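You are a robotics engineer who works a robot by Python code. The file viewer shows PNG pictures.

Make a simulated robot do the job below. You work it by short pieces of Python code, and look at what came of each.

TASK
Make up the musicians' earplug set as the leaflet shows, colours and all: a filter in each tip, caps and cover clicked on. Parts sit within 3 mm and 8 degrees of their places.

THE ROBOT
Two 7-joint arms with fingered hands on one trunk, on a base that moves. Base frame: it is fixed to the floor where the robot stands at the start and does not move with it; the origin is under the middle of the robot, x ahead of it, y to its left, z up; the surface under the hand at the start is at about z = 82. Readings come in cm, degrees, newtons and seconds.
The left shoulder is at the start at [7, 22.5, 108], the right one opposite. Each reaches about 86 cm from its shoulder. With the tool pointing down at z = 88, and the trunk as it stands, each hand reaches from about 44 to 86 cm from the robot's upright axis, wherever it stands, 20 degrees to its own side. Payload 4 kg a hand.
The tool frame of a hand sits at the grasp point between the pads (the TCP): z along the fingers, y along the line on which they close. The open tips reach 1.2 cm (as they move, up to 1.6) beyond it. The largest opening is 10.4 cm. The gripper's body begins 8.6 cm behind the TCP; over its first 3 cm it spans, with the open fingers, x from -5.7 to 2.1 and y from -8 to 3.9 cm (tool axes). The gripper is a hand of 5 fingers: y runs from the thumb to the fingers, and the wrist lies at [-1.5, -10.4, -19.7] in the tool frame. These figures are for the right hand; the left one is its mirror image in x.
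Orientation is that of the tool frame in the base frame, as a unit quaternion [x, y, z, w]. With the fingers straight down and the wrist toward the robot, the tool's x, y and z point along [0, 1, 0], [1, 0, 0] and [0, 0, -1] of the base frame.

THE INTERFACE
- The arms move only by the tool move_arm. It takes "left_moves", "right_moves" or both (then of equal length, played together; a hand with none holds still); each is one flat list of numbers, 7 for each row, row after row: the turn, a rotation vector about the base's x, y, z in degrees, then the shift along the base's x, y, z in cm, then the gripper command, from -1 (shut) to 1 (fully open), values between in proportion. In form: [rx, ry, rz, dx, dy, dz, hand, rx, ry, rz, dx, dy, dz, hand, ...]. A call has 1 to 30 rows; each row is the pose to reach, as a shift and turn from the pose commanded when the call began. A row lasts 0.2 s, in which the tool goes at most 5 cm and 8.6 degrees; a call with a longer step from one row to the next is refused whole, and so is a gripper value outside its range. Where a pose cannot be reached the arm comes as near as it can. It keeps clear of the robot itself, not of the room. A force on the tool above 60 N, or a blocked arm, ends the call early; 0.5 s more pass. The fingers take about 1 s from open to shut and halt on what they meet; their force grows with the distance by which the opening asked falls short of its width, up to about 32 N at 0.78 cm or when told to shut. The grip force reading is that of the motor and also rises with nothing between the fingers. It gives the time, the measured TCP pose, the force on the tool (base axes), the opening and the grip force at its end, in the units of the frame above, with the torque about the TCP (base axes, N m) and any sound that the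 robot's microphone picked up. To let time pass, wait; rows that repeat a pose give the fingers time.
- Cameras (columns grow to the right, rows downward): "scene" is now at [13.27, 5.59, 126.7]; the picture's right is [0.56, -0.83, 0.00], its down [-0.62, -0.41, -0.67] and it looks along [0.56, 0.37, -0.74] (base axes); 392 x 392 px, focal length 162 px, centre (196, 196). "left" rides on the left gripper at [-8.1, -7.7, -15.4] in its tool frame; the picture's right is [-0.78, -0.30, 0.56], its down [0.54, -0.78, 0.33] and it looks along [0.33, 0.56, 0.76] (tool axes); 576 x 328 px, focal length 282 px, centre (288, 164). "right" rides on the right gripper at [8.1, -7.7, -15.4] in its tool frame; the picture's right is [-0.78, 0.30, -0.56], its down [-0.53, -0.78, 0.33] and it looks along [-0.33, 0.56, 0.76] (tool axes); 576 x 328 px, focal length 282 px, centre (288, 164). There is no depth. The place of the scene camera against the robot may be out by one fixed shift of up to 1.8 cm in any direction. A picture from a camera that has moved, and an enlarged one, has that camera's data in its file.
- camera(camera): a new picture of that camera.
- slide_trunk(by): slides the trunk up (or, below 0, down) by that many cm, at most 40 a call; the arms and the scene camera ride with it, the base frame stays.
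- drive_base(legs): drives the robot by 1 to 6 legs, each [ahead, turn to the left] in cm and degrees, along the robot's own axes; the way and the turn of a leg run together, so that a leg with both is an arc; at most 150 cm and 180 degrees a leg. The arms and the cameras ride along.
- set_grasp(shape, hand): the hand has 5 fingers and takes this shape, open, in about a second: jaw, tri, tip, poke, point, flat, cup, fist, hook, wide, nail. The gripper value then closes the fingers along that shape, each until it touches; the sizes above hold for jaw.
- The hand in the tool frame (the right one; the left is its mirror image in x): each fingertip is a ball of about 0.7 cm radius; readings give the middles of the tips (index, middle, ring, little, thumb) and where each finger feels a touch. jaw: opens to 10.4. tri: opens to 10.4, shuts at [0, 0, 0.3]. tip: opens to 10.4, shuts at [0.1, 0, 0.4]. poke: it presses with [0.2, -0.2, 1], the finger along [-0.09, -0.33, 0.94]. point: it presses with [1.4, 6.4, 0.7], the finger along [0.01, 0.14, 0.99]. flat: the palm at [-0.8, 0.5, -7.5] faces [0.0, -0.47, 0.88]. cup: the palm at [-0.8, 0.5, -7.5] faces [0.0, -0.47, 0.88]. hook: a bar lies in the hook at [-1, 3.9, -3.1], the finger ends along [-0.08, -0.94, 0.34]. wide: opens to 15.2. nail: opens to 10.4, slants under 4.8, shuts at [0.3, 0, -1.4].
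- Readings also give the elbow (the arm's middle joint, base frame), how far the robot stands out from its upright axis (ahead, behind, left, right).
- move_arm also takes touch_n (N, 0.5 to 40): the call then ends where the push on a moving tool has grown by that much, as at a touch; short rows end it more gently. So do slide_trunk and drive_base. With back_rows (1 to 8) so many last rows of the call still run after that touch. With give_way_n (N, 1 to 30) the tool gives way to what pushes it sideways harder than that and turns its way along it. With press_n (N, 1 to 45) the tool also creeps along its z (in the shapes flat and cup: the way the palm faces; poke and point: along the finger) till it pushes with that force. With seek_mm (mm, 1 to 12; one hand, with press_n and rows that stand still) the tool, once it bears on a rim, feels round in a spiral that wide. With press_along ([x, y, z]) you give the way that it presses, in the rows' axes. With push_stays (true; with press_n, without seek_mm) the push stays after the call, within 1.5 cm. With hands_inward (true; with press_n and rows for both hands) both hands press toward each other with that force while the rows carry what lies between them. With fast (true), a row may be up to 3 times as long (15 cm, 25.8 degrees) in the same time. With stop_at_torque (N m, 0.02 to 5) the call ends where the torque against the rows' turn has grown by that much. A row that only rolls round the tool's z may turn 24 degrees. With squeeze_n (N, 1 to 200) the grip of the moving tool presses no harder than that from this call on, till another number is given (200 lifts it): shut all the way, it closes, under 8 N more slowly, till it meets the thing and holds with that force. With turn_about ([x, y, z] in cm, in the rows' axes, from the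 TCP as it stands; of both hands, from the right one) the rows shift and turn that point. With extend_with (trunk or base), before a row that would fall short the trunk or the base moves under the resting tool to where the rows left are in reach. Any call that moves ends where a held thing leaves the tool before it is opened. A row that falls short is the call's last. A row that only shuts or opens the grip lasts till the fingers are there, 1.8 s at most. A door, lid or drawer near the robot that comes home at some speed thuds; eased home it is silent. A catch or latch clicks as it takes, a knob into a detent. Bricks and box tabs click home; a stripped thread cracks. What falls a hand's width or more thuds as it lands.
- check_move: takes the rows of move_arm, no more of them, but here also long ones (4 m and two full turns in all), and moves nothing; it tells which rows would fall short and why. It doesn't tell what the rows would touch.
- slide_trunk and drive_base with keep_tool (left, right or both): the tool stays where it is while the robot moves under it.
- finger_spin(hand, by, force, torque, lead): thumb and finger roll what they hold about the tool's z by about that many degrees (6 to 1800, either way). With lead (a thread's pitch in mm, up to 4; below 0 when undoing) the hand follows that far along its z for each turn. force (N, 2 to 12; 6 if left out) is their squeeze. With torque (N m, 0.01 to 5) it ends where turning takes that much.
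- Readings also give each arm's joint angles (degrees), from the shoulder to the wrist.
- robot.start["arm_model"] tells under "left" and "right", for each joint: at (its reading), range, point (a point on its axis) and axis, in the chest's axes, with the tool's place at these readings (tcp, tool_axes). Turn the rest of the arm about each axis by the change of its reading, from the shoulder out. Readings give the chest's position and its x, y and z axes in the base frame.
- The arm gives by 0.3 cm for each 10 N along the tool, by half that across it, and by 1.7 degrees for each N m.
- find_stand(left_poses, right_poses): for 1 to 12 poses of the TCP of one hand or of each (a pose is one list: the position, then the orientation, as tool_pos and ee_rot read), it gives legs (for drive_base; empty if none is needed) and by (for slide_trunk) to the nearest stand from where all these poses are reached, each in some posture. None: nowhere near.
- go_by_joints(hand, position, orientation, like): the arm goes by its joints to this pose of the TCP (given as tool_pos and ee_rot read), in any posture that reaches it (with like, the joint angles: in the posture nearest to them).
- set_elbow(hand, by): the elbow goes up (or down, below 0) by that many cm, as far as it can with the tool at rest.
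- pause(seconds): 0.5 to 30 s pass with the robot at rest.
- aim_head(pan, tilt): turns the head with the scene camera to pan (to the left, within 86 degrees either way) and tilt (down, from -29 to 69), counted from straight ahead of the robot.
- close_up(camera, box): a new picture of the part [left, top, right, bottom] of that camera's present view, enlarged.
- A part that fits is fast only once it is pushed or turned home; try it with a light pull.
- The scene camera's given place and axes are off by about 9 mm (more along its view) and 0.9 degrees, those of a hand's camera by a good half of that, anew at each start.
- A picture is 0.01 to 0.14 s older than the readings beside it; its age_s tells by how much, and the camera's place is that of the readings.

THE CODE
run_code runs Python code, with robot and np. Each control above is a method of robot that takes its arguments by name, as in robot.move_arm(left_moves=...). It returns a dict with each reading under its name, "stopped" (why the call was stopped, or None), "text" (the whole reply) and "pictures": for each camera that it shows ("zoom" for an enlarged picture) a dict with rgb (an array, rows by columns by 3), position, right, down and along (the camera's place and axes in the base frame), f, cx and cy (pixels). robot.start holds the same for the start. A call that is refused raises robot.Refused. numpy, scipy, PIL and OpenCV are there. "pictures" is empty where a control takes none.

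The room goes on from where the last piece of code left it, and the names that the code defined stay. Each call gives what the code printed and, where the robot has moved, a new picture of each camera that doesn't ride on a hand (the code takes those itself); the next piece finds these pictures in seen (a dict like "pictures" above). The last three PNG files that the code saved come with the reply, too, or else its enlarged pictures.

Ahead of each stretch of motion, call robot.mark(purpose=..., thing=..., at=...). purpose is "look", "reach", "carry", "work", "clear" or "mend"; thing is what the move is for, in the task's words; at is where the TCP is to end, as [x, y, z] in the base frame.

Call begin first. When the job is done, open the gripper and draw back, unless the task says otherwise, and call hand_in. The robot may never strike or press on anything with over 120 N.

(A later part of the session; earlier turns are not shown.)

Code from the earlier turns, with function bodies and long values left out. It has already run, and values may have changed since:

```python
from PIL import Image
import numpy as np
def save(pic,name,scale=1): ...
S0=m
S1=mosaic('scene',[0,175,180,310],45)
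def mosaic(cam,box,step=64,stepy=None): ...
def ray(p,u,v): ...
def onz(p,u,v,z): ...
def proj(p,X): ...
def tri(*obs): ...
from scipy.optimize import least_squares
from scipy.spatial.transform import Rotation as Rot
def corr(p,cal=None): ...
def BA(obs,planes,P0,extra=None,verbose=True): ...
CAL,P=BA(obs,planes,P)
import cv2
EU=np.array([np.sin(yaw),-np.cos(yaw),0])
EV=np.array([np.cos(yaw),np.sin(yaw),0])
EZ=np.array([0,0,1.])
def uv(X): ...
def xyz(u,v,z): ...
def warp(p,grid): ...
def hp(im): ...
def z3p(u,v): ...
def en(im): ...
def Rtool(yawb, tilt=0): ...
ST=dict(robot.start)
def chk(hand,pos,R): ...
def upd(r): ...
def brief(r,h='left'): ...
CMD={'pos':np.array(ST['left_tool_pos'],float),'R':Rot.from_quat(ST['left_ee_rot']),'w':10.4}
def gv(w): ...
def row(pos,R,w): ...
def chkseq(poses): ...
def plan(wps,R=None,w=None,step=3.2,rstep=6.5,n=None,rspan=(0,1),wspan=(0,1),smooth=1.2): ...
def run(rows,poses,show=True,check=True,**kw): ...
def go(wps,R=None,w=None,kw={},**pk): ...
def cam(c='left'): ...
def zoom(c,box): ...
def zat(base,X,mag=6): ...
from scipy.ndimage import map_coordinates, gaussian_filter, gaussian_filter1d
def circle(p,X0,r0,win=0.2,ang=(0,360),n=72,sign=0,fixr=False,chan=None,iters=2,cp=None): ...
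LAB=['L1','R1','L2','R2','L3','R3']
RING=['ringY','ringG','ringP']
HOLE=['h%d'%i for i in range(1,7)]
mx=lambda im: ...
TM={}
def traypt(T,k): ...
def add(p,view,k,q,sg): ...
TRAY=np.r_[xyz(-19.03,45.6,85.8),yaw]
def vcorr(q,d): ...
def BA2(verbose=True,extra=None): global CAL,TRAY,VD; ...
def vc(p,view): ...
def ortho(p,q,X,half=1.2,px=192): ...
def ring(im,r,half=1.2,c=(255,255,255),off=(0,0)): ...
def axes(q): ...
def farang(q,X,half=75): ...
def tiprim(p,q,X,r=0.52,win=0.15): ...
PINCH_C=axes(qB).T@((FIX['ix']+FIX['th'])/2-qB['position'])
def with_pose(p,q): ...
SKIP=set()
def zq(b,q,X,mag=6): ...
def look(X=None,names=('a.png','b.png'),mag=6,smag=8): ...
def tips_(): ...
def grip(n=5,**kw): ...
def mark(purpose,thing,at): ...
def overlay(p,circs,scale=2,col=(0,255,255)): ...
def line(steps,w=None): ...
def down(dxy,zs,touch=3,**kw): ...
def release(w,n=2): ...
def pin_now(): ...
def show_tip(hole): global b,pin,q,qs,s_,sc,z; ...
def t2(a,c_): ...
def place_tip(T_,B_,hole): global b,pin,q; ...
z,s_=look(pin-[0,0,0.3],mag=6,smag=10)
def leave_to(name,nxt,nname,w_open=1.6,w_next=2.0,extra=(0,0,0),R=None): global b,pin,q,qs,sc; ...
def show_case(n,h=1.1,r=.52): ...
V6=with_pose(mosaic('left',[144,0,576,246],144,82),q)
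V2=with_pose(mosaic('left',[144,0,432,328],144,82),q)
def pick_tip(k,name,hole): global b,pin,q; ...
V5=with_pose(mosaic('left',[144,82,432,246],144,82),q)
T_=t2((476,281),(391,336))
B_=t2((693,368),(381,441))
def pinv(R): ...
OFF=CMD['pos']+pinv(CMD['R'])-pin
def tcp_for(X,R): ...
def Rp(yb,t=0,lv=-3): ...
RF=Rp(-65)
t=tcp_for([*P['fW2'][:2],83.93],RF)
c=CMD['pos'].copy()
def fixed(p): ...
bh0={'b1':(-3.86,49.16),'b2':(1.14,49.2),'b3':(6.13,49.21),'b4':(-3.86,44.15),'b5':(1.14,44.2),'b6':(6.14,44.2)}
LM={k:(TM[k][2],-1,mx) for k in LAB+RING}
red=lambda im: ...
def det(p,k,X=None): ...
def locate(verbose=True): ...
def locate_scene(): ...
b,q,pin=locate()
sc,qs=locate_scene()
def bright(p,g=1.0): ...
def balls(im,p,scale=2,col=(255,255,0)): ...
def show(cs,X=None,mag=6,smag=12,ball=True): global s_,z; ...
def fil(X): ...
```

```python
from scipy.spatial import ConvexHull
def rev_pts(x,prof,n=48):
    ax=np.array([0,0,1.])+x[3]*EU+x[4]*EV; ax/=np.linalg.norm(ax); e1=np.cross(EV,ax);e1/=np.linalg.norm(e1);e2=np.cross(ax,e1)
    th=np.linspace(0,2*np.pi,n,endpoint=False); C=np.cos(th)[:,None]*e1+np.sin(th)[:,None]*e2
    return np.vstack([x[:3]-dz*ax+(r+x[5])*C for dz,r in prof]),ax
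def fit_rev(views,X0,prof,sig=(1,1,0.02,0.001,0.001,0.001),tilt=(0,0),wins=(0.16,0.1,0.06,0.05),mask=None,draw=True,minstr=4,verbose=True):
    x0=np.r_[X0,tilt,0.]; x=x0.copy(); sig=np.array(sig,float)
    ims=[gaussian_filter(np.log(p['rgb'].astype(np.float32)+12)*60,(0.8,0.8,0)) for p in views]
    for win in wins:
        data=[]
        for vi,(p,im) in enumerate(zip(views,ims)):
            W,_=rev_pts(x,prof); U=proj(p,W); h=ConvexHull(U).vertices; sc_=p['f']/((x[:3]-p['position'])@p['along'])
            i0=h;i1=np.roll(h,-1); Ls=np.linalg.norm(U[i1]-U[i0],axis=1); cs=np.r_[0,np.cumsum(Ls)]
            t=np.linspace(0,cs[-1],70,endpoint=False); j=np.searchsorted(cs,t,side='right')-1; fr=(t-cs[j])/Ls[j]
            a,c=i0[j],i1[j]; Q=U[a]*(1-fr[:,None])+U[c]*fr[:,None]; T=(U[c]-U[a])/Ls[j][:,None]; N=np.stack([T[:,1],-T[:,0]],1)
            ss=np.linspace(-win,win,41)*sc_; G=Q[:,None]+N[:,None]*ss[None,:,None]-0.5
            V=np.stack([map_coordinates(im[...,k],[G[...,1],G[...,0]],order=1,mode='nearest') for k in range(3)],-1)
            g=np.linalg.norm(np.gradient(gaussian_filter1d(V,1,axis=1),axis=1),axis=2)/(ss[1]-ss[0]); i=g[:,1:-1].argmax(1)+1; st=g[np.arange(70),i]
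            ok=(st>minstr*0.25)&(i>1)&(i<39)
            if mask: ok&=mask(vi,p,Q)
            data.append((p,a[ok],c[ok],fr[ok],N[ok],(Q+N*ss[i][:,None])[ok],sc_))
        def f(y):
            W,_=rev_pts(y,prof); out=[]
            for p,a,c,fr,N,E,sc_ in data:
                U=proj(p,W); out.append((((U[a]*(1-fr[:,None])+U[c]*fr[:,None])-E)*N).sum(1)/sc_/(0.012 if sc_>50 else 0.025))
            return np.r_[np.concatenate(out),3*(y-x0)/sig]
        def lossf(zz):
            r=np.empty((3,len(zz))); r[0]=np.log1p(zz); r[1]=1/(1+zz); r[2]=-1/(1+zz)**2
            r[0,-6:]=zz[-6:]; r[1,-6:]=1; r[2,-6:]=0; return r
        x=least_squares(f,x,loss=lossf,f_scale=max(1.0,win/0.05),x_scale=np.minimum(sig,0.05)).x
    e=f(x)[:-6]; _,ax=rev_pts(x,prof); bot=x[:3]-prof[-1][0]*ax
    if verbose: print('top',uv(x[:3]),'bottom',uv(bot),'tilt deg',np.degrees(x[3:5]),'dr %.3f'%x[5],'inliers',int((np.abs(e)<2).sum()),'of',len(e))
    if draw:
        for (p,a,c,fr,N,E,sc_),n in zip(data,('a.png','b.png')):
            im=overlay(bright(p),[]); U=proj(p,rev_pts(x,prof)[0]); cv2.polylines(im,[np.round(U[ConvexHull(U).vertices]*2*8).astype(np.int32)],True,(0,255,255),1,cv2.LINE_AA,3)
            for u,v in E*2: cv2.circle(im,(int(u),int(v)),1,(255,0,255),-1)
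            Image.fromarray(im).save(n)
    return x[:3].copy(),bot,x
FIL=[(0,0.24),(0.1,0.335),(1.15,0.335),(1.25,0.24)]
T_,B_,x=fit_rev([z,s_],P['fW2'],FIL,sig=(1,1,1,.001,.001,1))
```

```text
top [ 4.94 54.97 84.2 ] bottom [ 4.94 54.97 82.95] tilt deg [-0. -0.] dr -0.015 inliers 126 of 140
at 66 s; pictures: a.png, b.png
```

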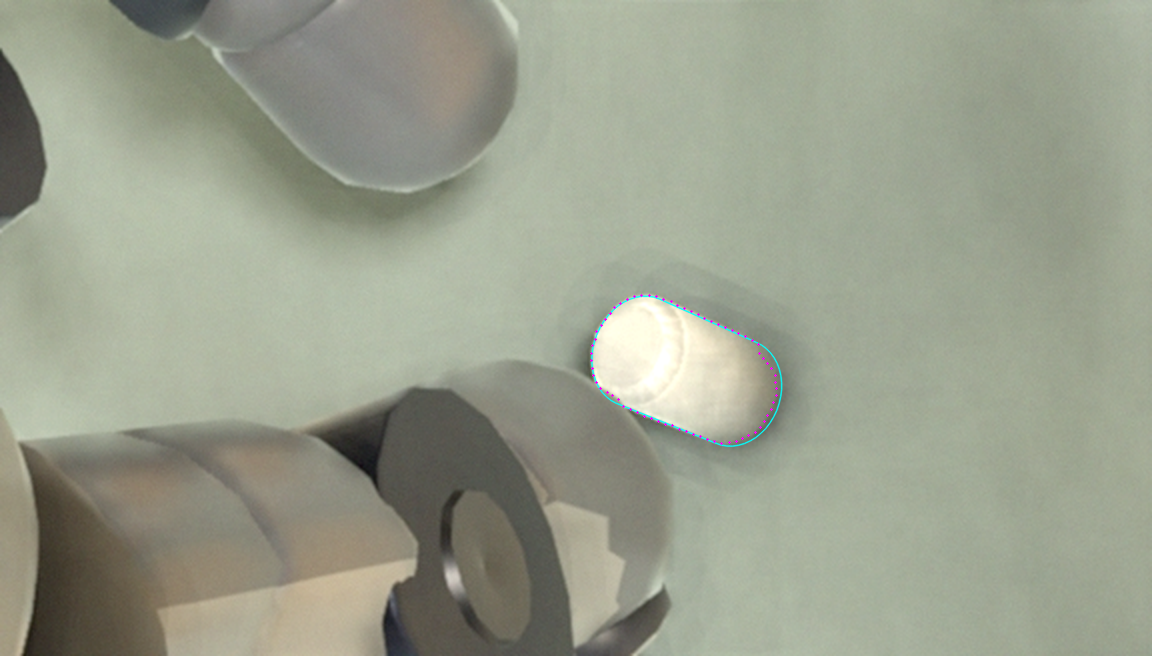

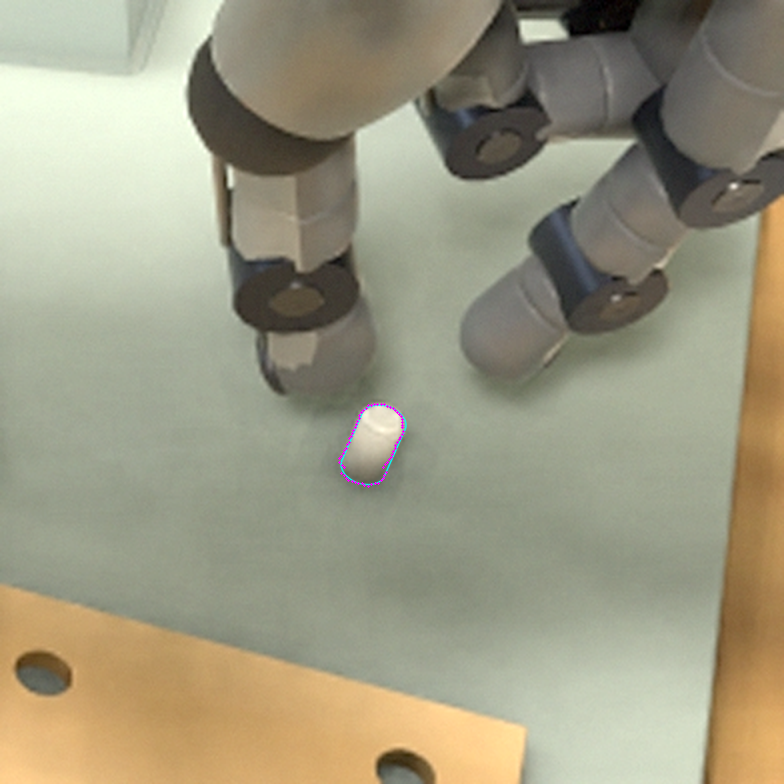

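```python
FIL=[(0,0.24),(0.09,0.322),(1.12,0.322),(1.25,0.22)]
P['fW2']=T_; tgt=np.array([*T_[:2],83.93])
go([CMD['pos']+tgt-pin],step=1.5)
b,q,pin=locate(); print('err uvz',uv(pin-tgt)); show(fil(P['fW2']),pin)
```

```text
t 67.0 stop None uvz [ 5.06 54.63 84.4 ] F [1.0, 0.7, 0.7] M [0.0, 0.03, -0.02] w 1.13 g 0.1
    left_touch: [-, -, -, -, [-0.3, -1.83, 1.26]]
    left joints allow a turn about the tool's z of: [170.0, -70.0]
marks ['b2', 'b3', 'b5', 'b6'] rms px 0.37 corr [ 0.16  0.05 -0.02  0.01 -0.02 -0.09] pinch uvz [ 4.91 54.92 83.94]
err uvz [-0.03 -0.06  0.01]
at 67 s; pictures: scene, a.png, b.png
```

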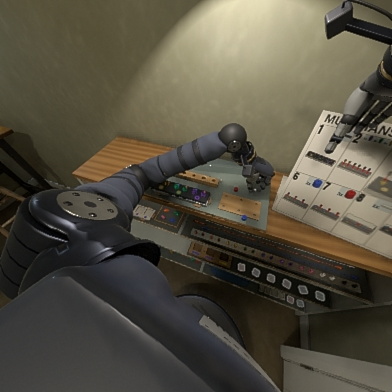

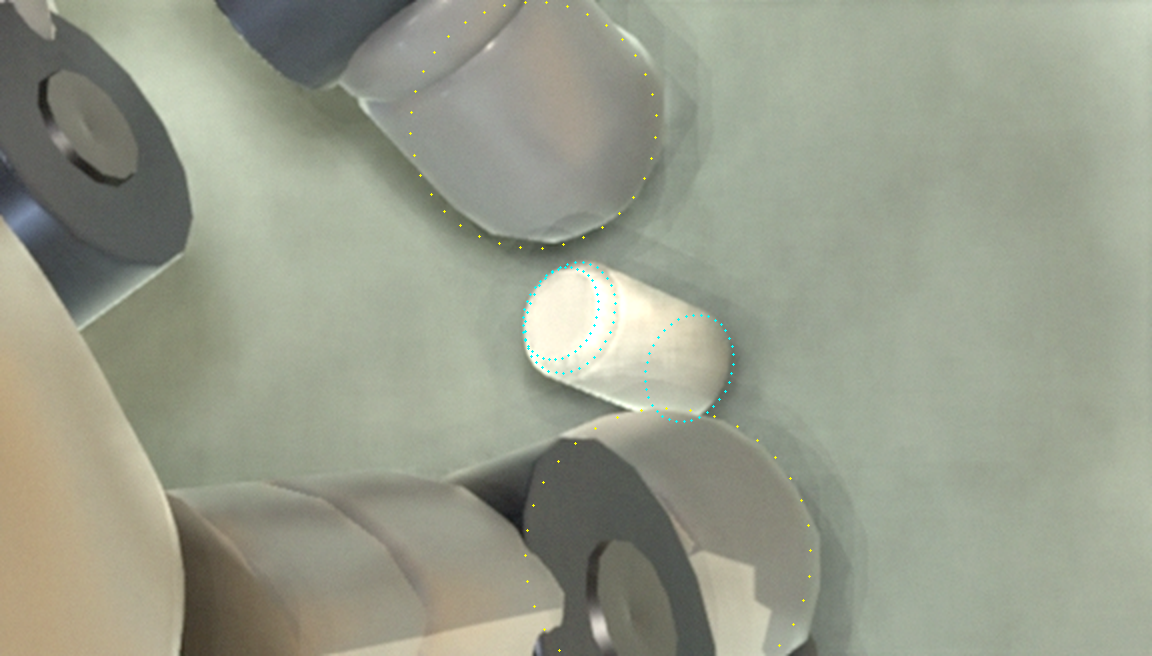

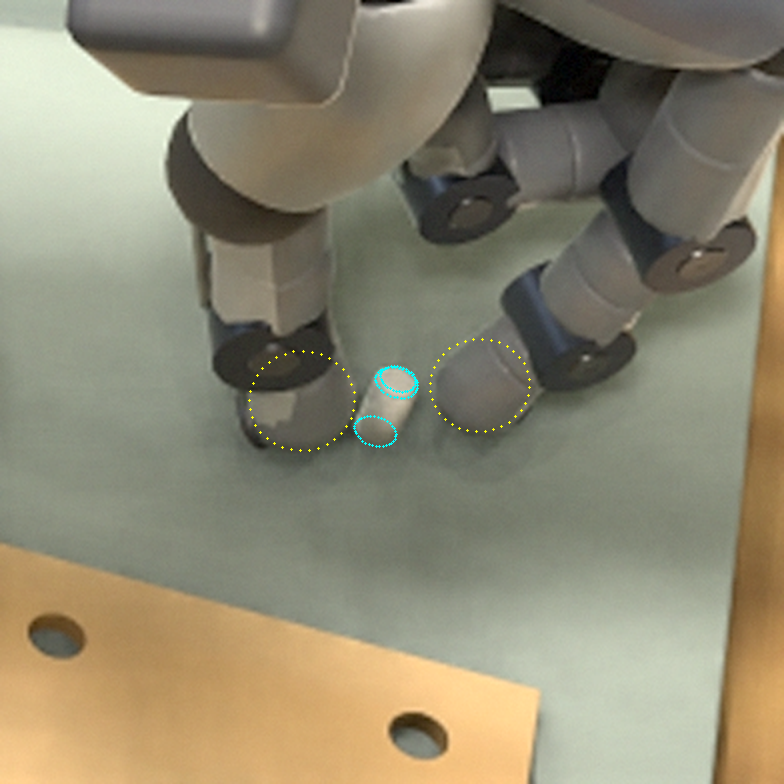

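```python
def grip(n=5,d=(0,0,0),**kw):
    if np.linalg.norm(d)>0: rows,poses=line([d,d],[CMD['w'],0])
    else: rows,poses=line([d],[0])
    r=run(rows,poses,check=False,squeeze_n=n,**kw); tips_(); return r
r=grip(4,xyz(0.03,0.05,0.03))
b,q,pin=locate(); show(fil(P['fW2']),pin)
```

```text
t 68.0 stop None uvz [ 5.14 54.81 84.31] F [0.1, 1.0, 0.7] M [0.01, 0.0, -0.03] w 0.22 g 4.3
    left_touch: [[-0.03, 0.19, 0.42], -, -, -, [-0.05, -0.32, 0.33]]
    left joints allow a turn about the tool's z of: [170.0, -70.0]
ix [-0.14, 0.77, 0.36] th [-0.02, -0.98, 0.28]
marks ['b2', 'b3', 'b5', 'b6'] rms px 0.28 corr [-0.    0.11 -0.04  0.01  0.    0.01] pinch uvz [ 4.96 55.06 83.91]
at 68 s; pictures: scene, a.png, b.png
```

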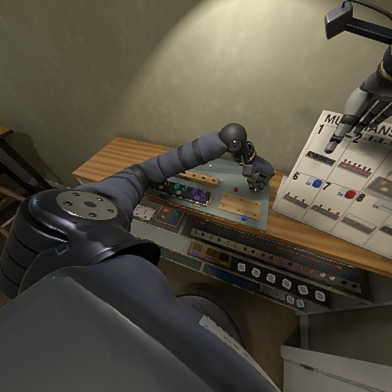

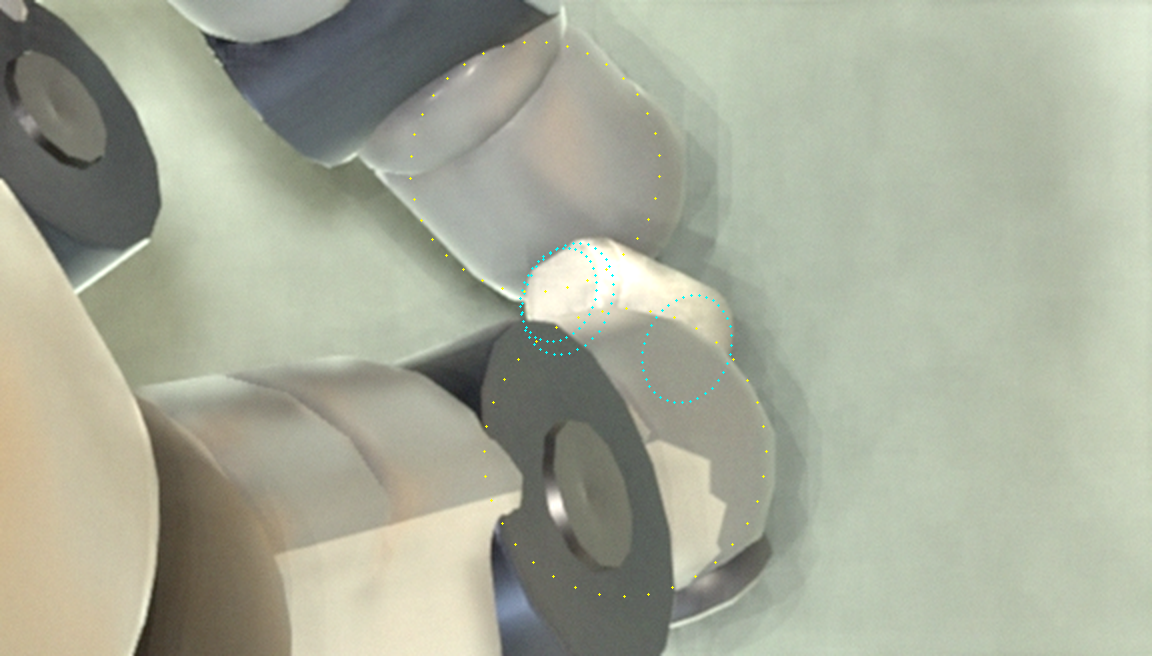

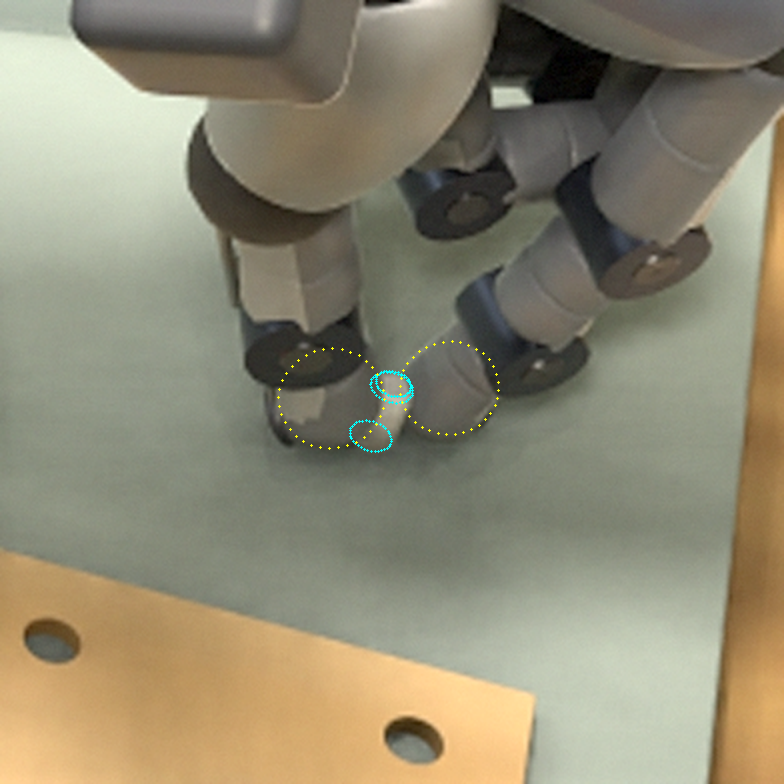

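```python
def held_rel(X): return axes(q).T@(np.array(X)-q['position'])
def from_rel(c): return q['position']+axes(q)@c
HT=held_rel(P['fW2'])
ZR=86.27
def carry_filter(name,X,hole,R=None,up=4.6,via=()):
    global b,q,pin,sc,qs
    R=CMD['R'] if R is None else R
    # held top from the TCP, in tool axes
    tcp=pin-pinv(CMD['R']); rel=CMD['R'].inv().apply(np.array(X)-tcp); off=CMD['pos']-tcp
    t=np.array([*P[hole][:2],ZR+0.4+1.25])-R.apply(rel)+off
    mark('carry',name,t); c=CMD['pos'].copy(); h=t[2]+0.8
    go([np.array([c[0],c[1],max(h,c[2]+up)])]+list(via)+[np.array([t[0],t[1],h+0.4]),t],R=R,step=3,smooth=1.0,rspan=(0.2,0.85)); tips_()
    b,q,pin=locate(); sc,qs=locate_scene()
def ballmask(vi,p,Q,grow=0.06):
    R=Rot.from_quat(ST['left_ee_rot']); f=ST['left_fingertips']; hw=(f[0][1]-f[4][1])/2; ok=np.ones(len(Q),bool)
    for sg,r_ in ((1,.68),(-1,.73)):
        X=pin+R.apply([-0.06,sg*hw,0]); dist=(X-p['position'])@p['along']
        if vi==0 and sg==1: continue
        ok&=np.linalg.norm(Q-proj(p,X),axis=1)>(r_+grow)*p['f']/dist
    return ok
carry_filter('white filter',P['fW2'],'h1')
Xt=from_rel(HT); print('held top, if it has not slipped',uv(Xt),'hole',uv(P['h1']))
rim=np.array([*P['h1'][:2],ZR])
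show(fil(Xt)+[(rim,0.52),(rim,0.38)],pin-[0,0,0.9],ball=False,smag=14)
```

```text
t 72.2 stop None uvz [-27.41  45.35  88.2 ] F [-0.6, 0.3, -0.3] M [-0.01, -0.02, 0.0] w 0.05 g 3.8
    left_touch: [[-0.08, 0.28, 0.39], -, -, -, [0.02, -0.31, 0.4]]
    left joints allow a turn about the tool's z of: [170.0, -50.0]
ix [-0.06, 0.78, 0.46] th [-0.02, -0.88, 0.34]
marks ['R1', 'L2', 'R2', 'L3', 'R3', 'ringY', 'ringG', 'ringP', 'b1', 'r4', 'r5', 'r6'] rms px 0.22 corr [-0.01  0.16 -0.09 -0.    0.04  0.01] pinch uvz [-27.44  45.28  87.67]
scene marks 14 [-0.01 -0.01  0.01 -0.01 -0.02  0.  ]
held top, if it has not slipped [-27.46  45.2   87.96] hole [-27.44  45.39  85.15]
at 72 s; pictures: scene, a.png, b.png
```

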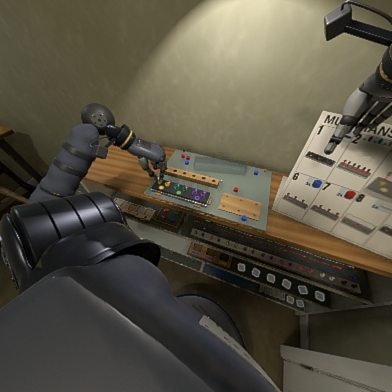

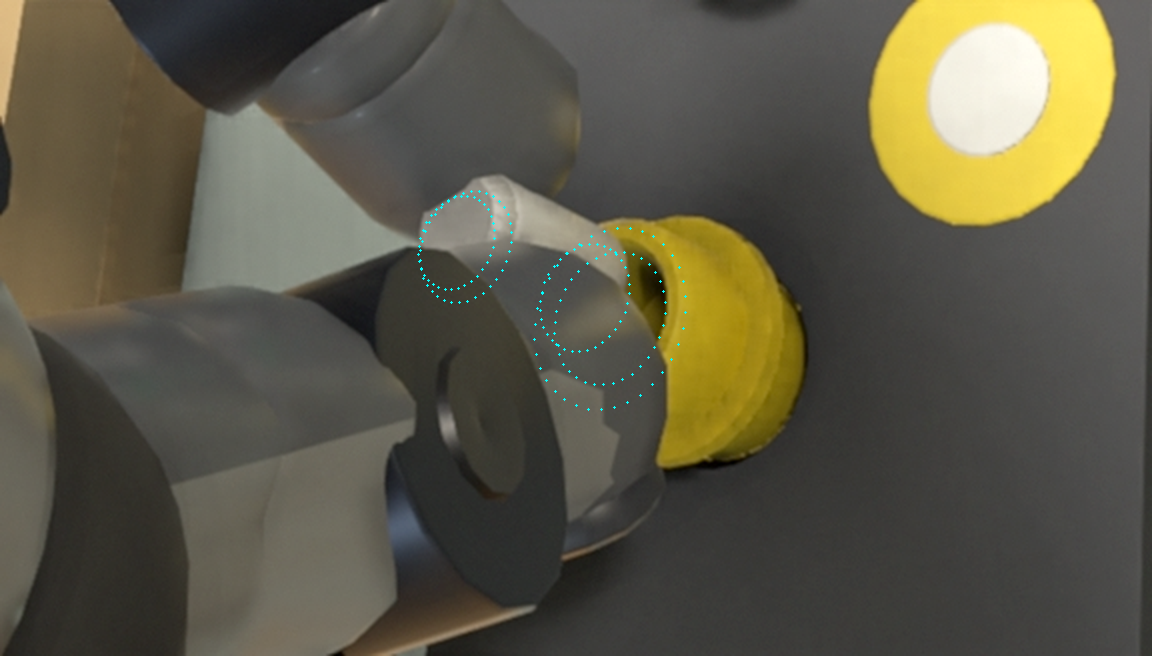

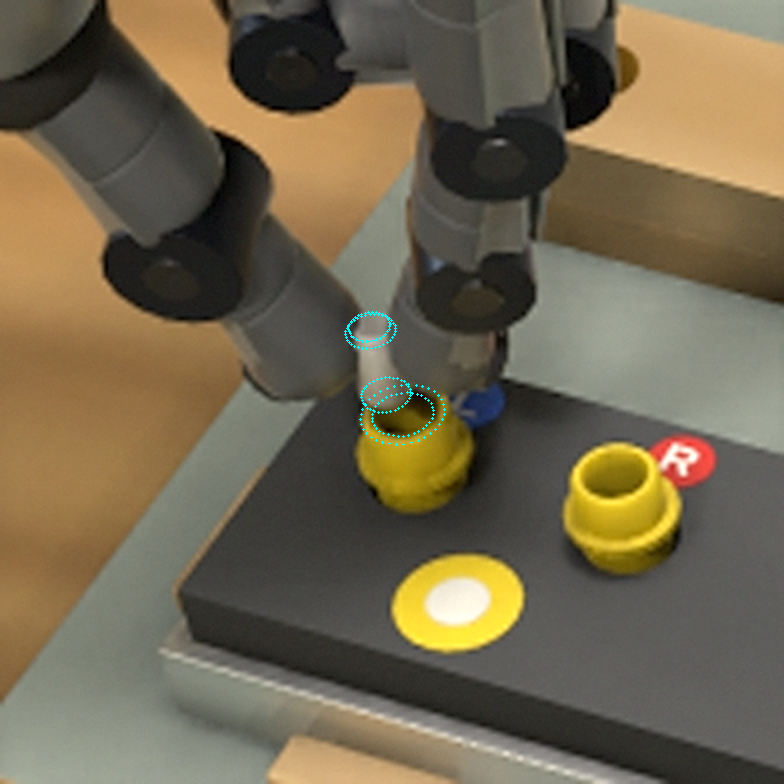

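```python
T_,B_,x=fit_rev([z,s_],Xt,FIL,sig=(.15,.15,.06,.1,.1,.001),mask=ballmask,wins=(0.12,0.08,0.05,0.04))
RIM={}
ss_=zq(sc,qs,TRAY[:3]+[0,0,1])
for i in range(1,7):
    k='h%d'%i; ob=[];rs=[]
    vs=[zq(b,q,P[k]+[0,0,1])] if i>1 else []
    if i<5: vs.append(V2)
    if i==5: vs.append(V5)
    if i>1: vs.append(ss_)
    for p_ in vs:
        X,r_,e,f_=circle(p_,[*P[k][:2],ZR],0.4,win=0.13,sign=1,chan=mx,iters=3,cp=p_); ob.append((p_,*proj(p_,X))); rs.append((uv(X-P[k])[:2].round(2).tolist(),round(float(r_),3),round(f_,2)))
    print(k,rs,(uv(tri(*ob)[0]-P[k]),tri(*ob)[1]) if len(ob)>1 else '')
rows=[np.hstack([ring(ring(ortho(V2,V2,[*P['h%d'%i][:2],ZR],0.9,256),0.52,0.9),0.38,0.9) for i in (1,2,3,4)])]
Image.fromarray(np.vstack(rows)).save('c.png')
```

```text
top [-27.4   45.14  88.03] bottom [-27.41  45.16  86.78] tilt deg [ 0.45 -1.01] dr 0.000 inliers 54 of 62
h1 [([0.03, 0.03], 0.425, 1.0)] 
h2 [([-0.04, -0.01], 0.422, 1.0), ([-0.05, -0.02], 0.424, 1.0), ([-0.04, -0.02], 0.381, 0.76)] (array([-0.04, -0.02,  1.12]), [0.0, 0.0, 0.0])
h3 [([-0.04, 0.01], 0.421, 1.0), ([-0.04, 0.01], 0.423, 1.0), ([-0.05, 0.01], 0.384, 0.82)] (array([-0.05,  0.  ,  1.13]), [0.0, 0.0, 0.0])
h4 [([0.0, -0.04], 0.42, 1.0), ([0.0, -0.04], 0.422, 1.0), ([-0.01, -0.03], 0.384, 0.68)] (array([-0.01, -0.05,  1.14]), [0.0, 0.0, 0.0])
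h5 [([-0.04, -0.05], 0.419, 1.0), ([-0.04, -0.05], 0.424, 1.0), ([-0.04, -0.04], 0.38, 0.78)] (array([-0.04, -0.05,  1.13]), [0.0, 0.0, 0.0])
h6 [([-0.04, -0.05], 0.42, 1.0), ([-0.05, -0.04], 0.384, 0.68)] (array([-0.05, -0.05,  1.13]), [0.0, 0.0])
at 72 s; pictures: a.png, b.png, c.png
```

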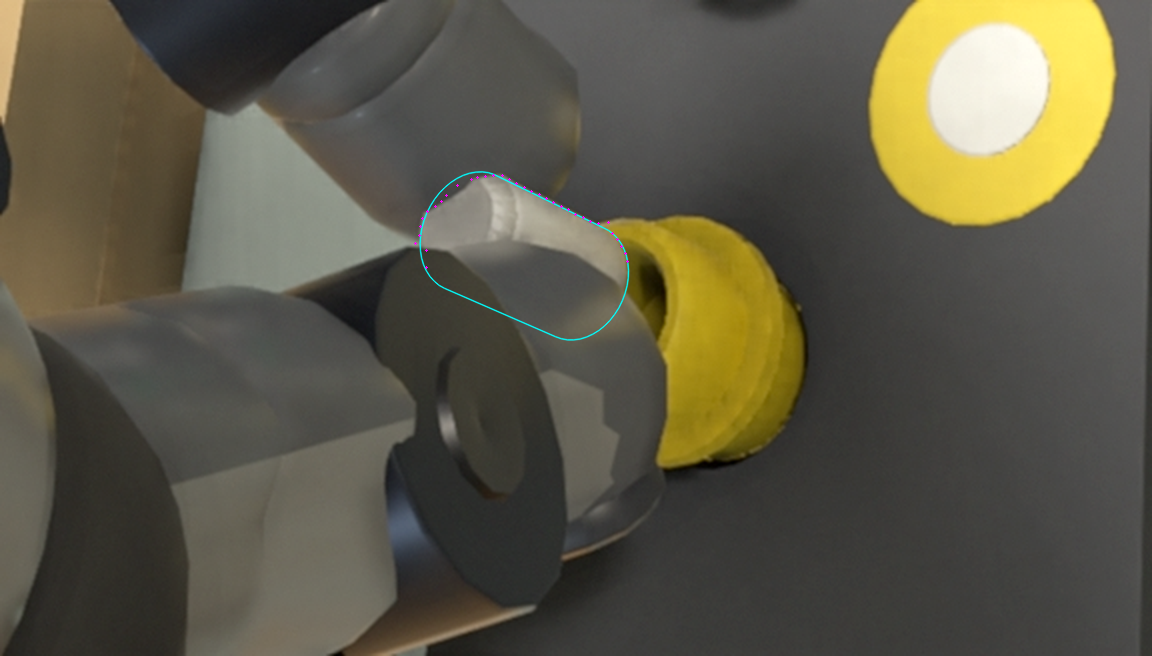

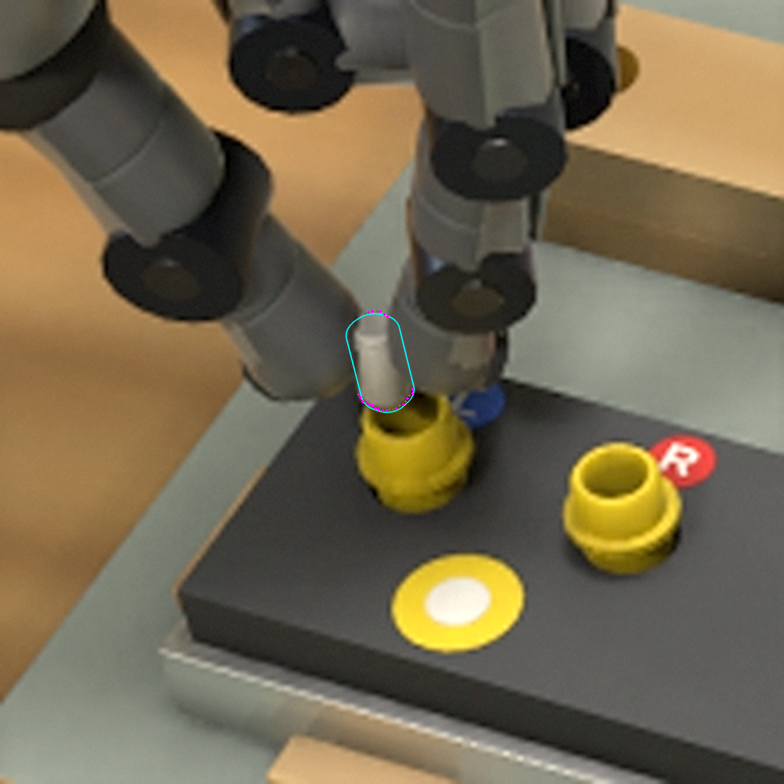

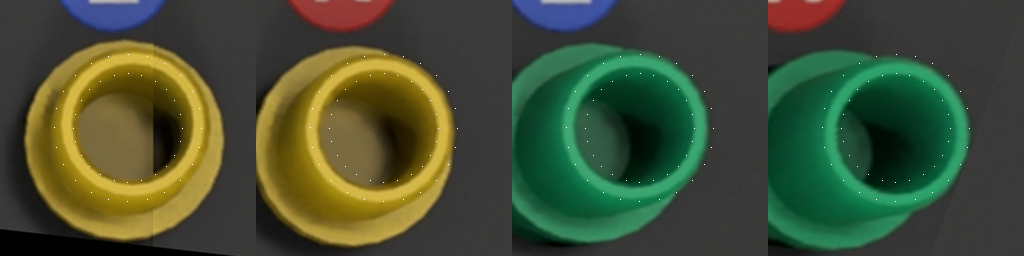

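```python
ZR=86.28
for k,o in zip(HOLE,((.03,.03),(-.045,-.015),(-.04,.01),(0,-.04),(-.04,-.05),(-.04,-.05))): RIM[k]=np.array([*P[k][:2],ZR])+xyz(o[0],o[1],0)
HT=held_rel(T_); HB=held_rel(B_)
def to_mouth(hole,gap=0.08):
    global b,q,pin
    d=RIM[hole]+[0,0,gap]-from_rel(HB); print('move',uv(d))
    run(*line([d*[0.7,0.7,0.5],d]),show=False)
    b,q,pin=locate(False); e=RIM[hole]-from_rel(HB); print('left to go',uv(e)); return e
e=to_mouth('h1')
show(fil(from_rel(HT))+[(RIM['h1'],0.52),(RIM['h1'],0.42)],pin-[0,0,0.9],ball=False,smag=14)
```

```text
move [-0.    0.26 -0.42]
left to go [-0.01 -0.06 -0.07]
at 73 s; pictures: scene, a.png, b.png
```

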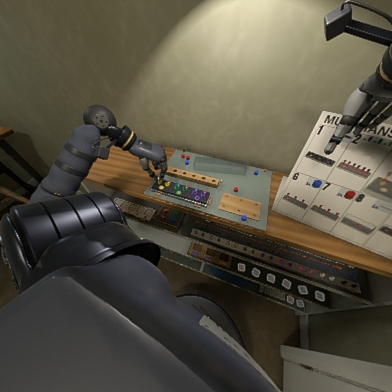

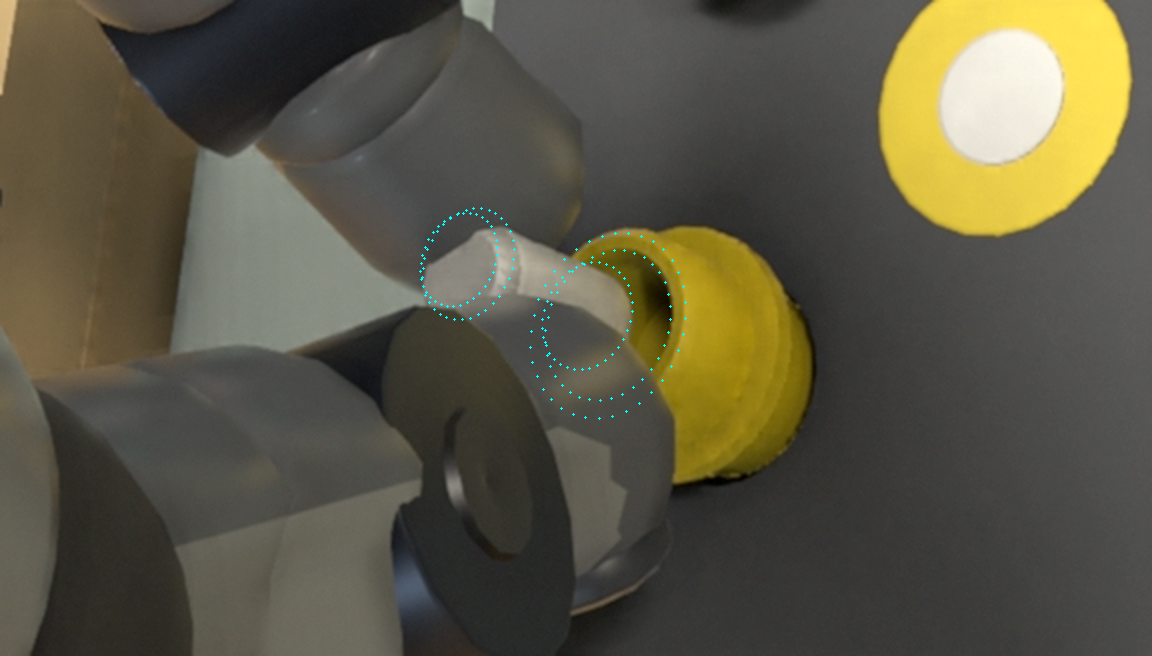

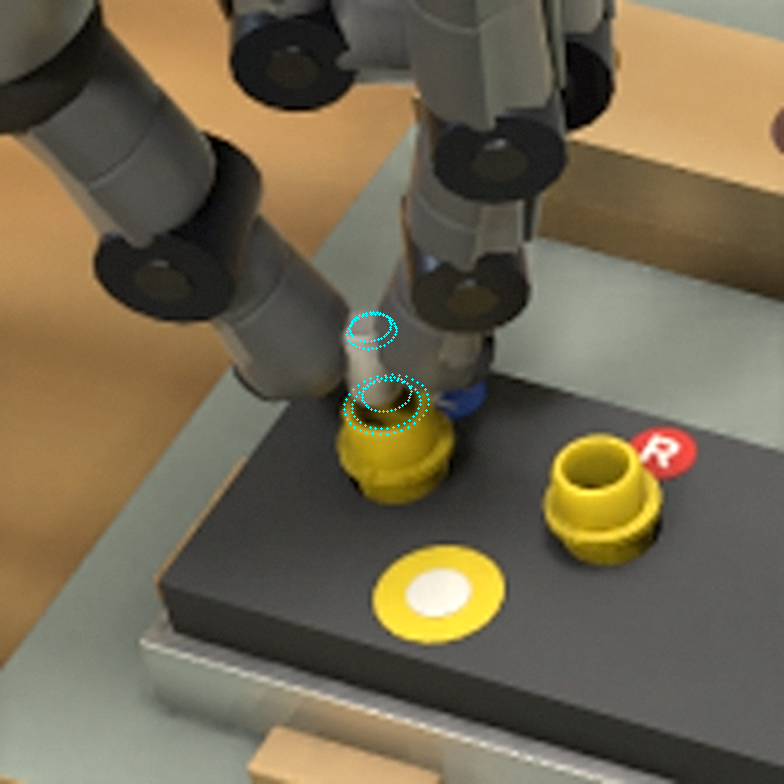

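```python
ty=CMD['R'].apply([0,1,0])
T_,B_,x=fit_rev([z,s_],from_rel(HT)-0.1*ty,FIL,sig=(.15,.15,.04,.1,.1,.001),mask=ballmask,wins=(0.12,0.08,0.05,0.04))
print(uv(RIM['h1']-B_)); tips_()
print(robot.check_move(left_moves=[0,0,0,0,0,0,-1])['text'])
```

```text
top [-27.5   45.4   87.62] bottom [-27.48  45.44  86.37] tilt deg [-1.33 -1.62] dr -0.000 inliers 50 of 58
[ 0.07 -0.01 -0.09]
ix [-0.07, 0.66, 0.43] th [-0.01, -0.96, 0.34]
every row is in reach
left fingertips at the last pose, as now bent (base frame): [[32.6, 41.7, 87.3], [32.4, 43.2, 93.2], [33.3, 44.6, 93.8], [34.1, 45.5, 94.5], [31.5, 42.9, 87.3]]
at 73 s; pictures: scene, a.png, b.png
```

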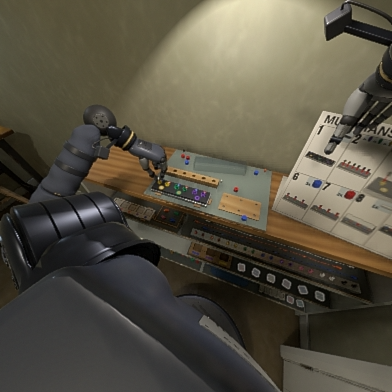

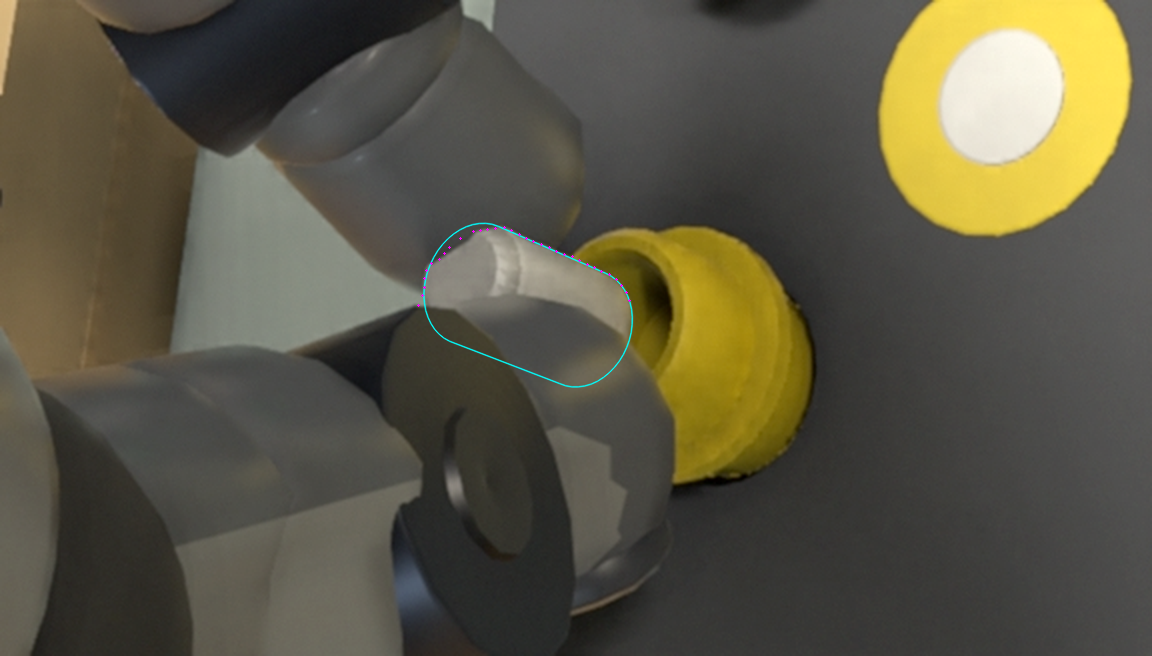

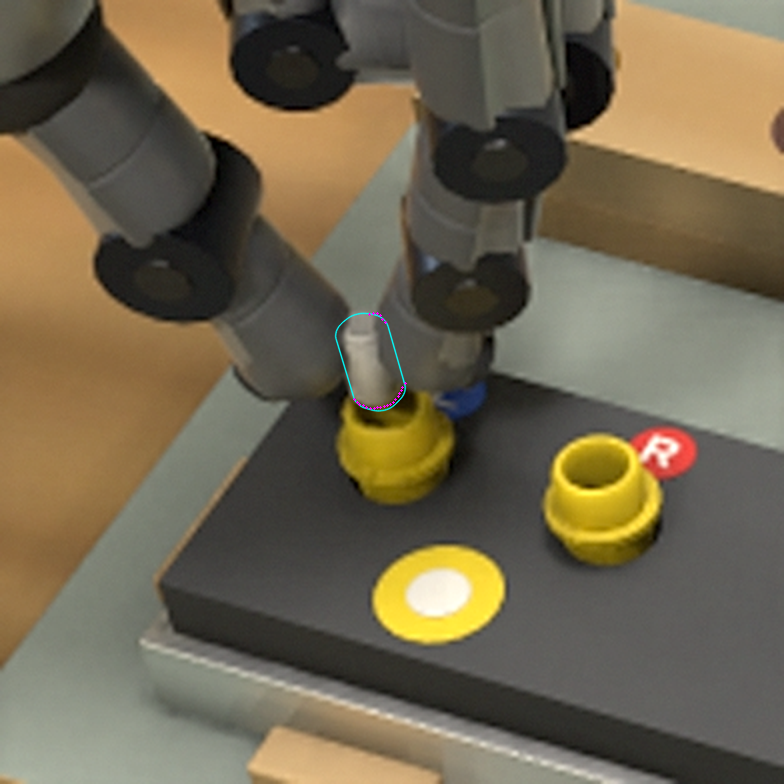

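```python
e=RIM['h1']-B_
r=down(e,[0.08,0.22,0.36,0.5],touch=2.5)
b,q,pin=locate()
show([(RIM['h1'],0.52)],pin-[0,0,0.6],ball=False,smag=14)
```

```text
t 74.4 stop None uvz [-27.24  45.5   87.21] F [0.3, -0.2, 0.7] M [0.0, -0.01, 0.02] w 0.33 g 4.1
    left_touch: [[-0.06, 0.25, 0.31], -, -, -, [-0.03, -0.36, 0.31]]
    left joints allow a turn about the tool's z of: [160.0, -50.0]
moved uvz [ 0.14  0.08 -0.39]
ix [-0.1, 0.71, 0.35] th [-0.01, -0.96, 0.34]
marks ['R1', 'L2', 'R2', 'L3', 'R3', 'ringY', 'ringG', 'ringP', 'b1', 'r4', 'r5', 'r6'] rms px 0.18 corr [-0.11  0.01 -0.08 -0.01  0.01  0.02] pinch uvz [-27.34  45.57  86.76]
at 74 s; pictures: scene, a.png, b.png
```

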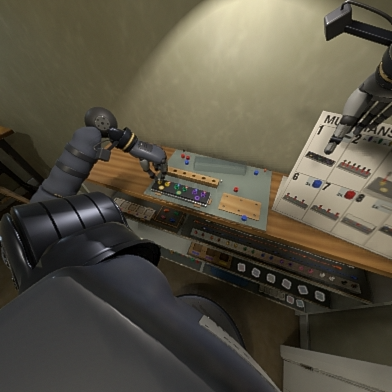

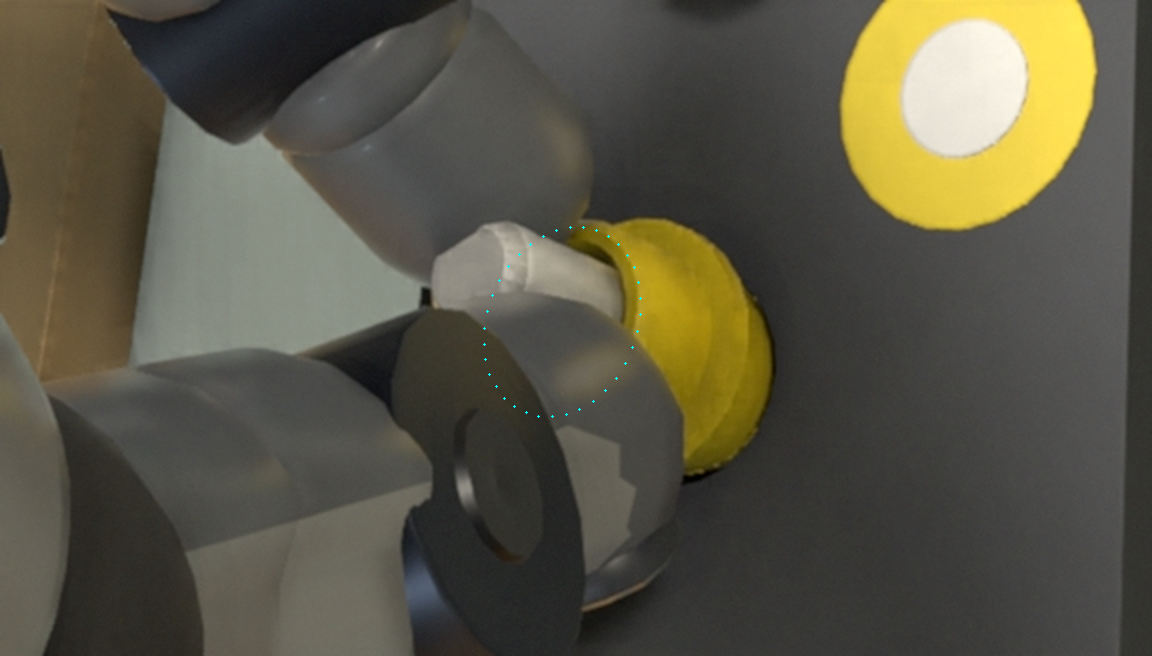

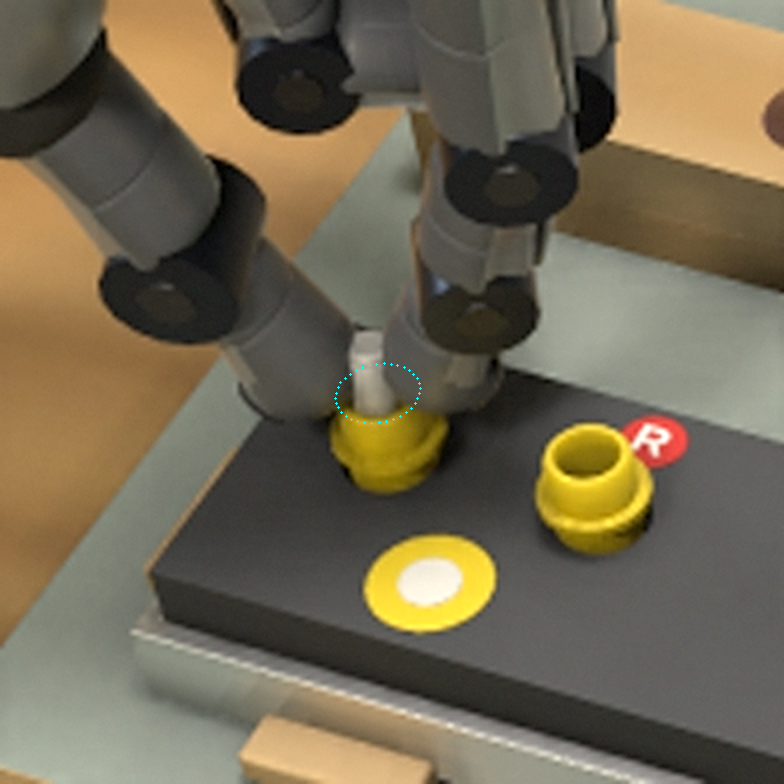

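```python
mark('clear','white filter',CMD['pos']+[0,0,2.5]); release(1.3)
b,q,pin=locate()
show([(RIM['h1'],0.52)],pin-[0,0,0.6],ball=False,smag=14)
```

```text
t 75.7 stop None uvz [-27.25  45.53  87.2 ] F [-0.2, 0.0, 0.5] M [0.0, 0.01, 0.0] w 1.28 g 0.2
    left_mean force: [-0.06, 0.17, -0.08]
    right_mean force: [0.02, 0.17, 0.06]
    left joints allow a turn about the tool's z of: [160.0, -50.0]
ix [-0.12, 1.31, 0.37] th [0.07, -1.48, 0.29]
marks ['R1', 'L2', 'R2', 'L3', 'R3', 'ringY', 'ringG', 'ringP', 'b1', 'r4', 'r5', 'r6'] rms px 0.20 corr [-0.11  0.01 -0.07 -0.01  0.01  0.02] pinch uvz [-27.35  45.59  86.74]
at 76 s; pictures: scene, a.png, b.png
```

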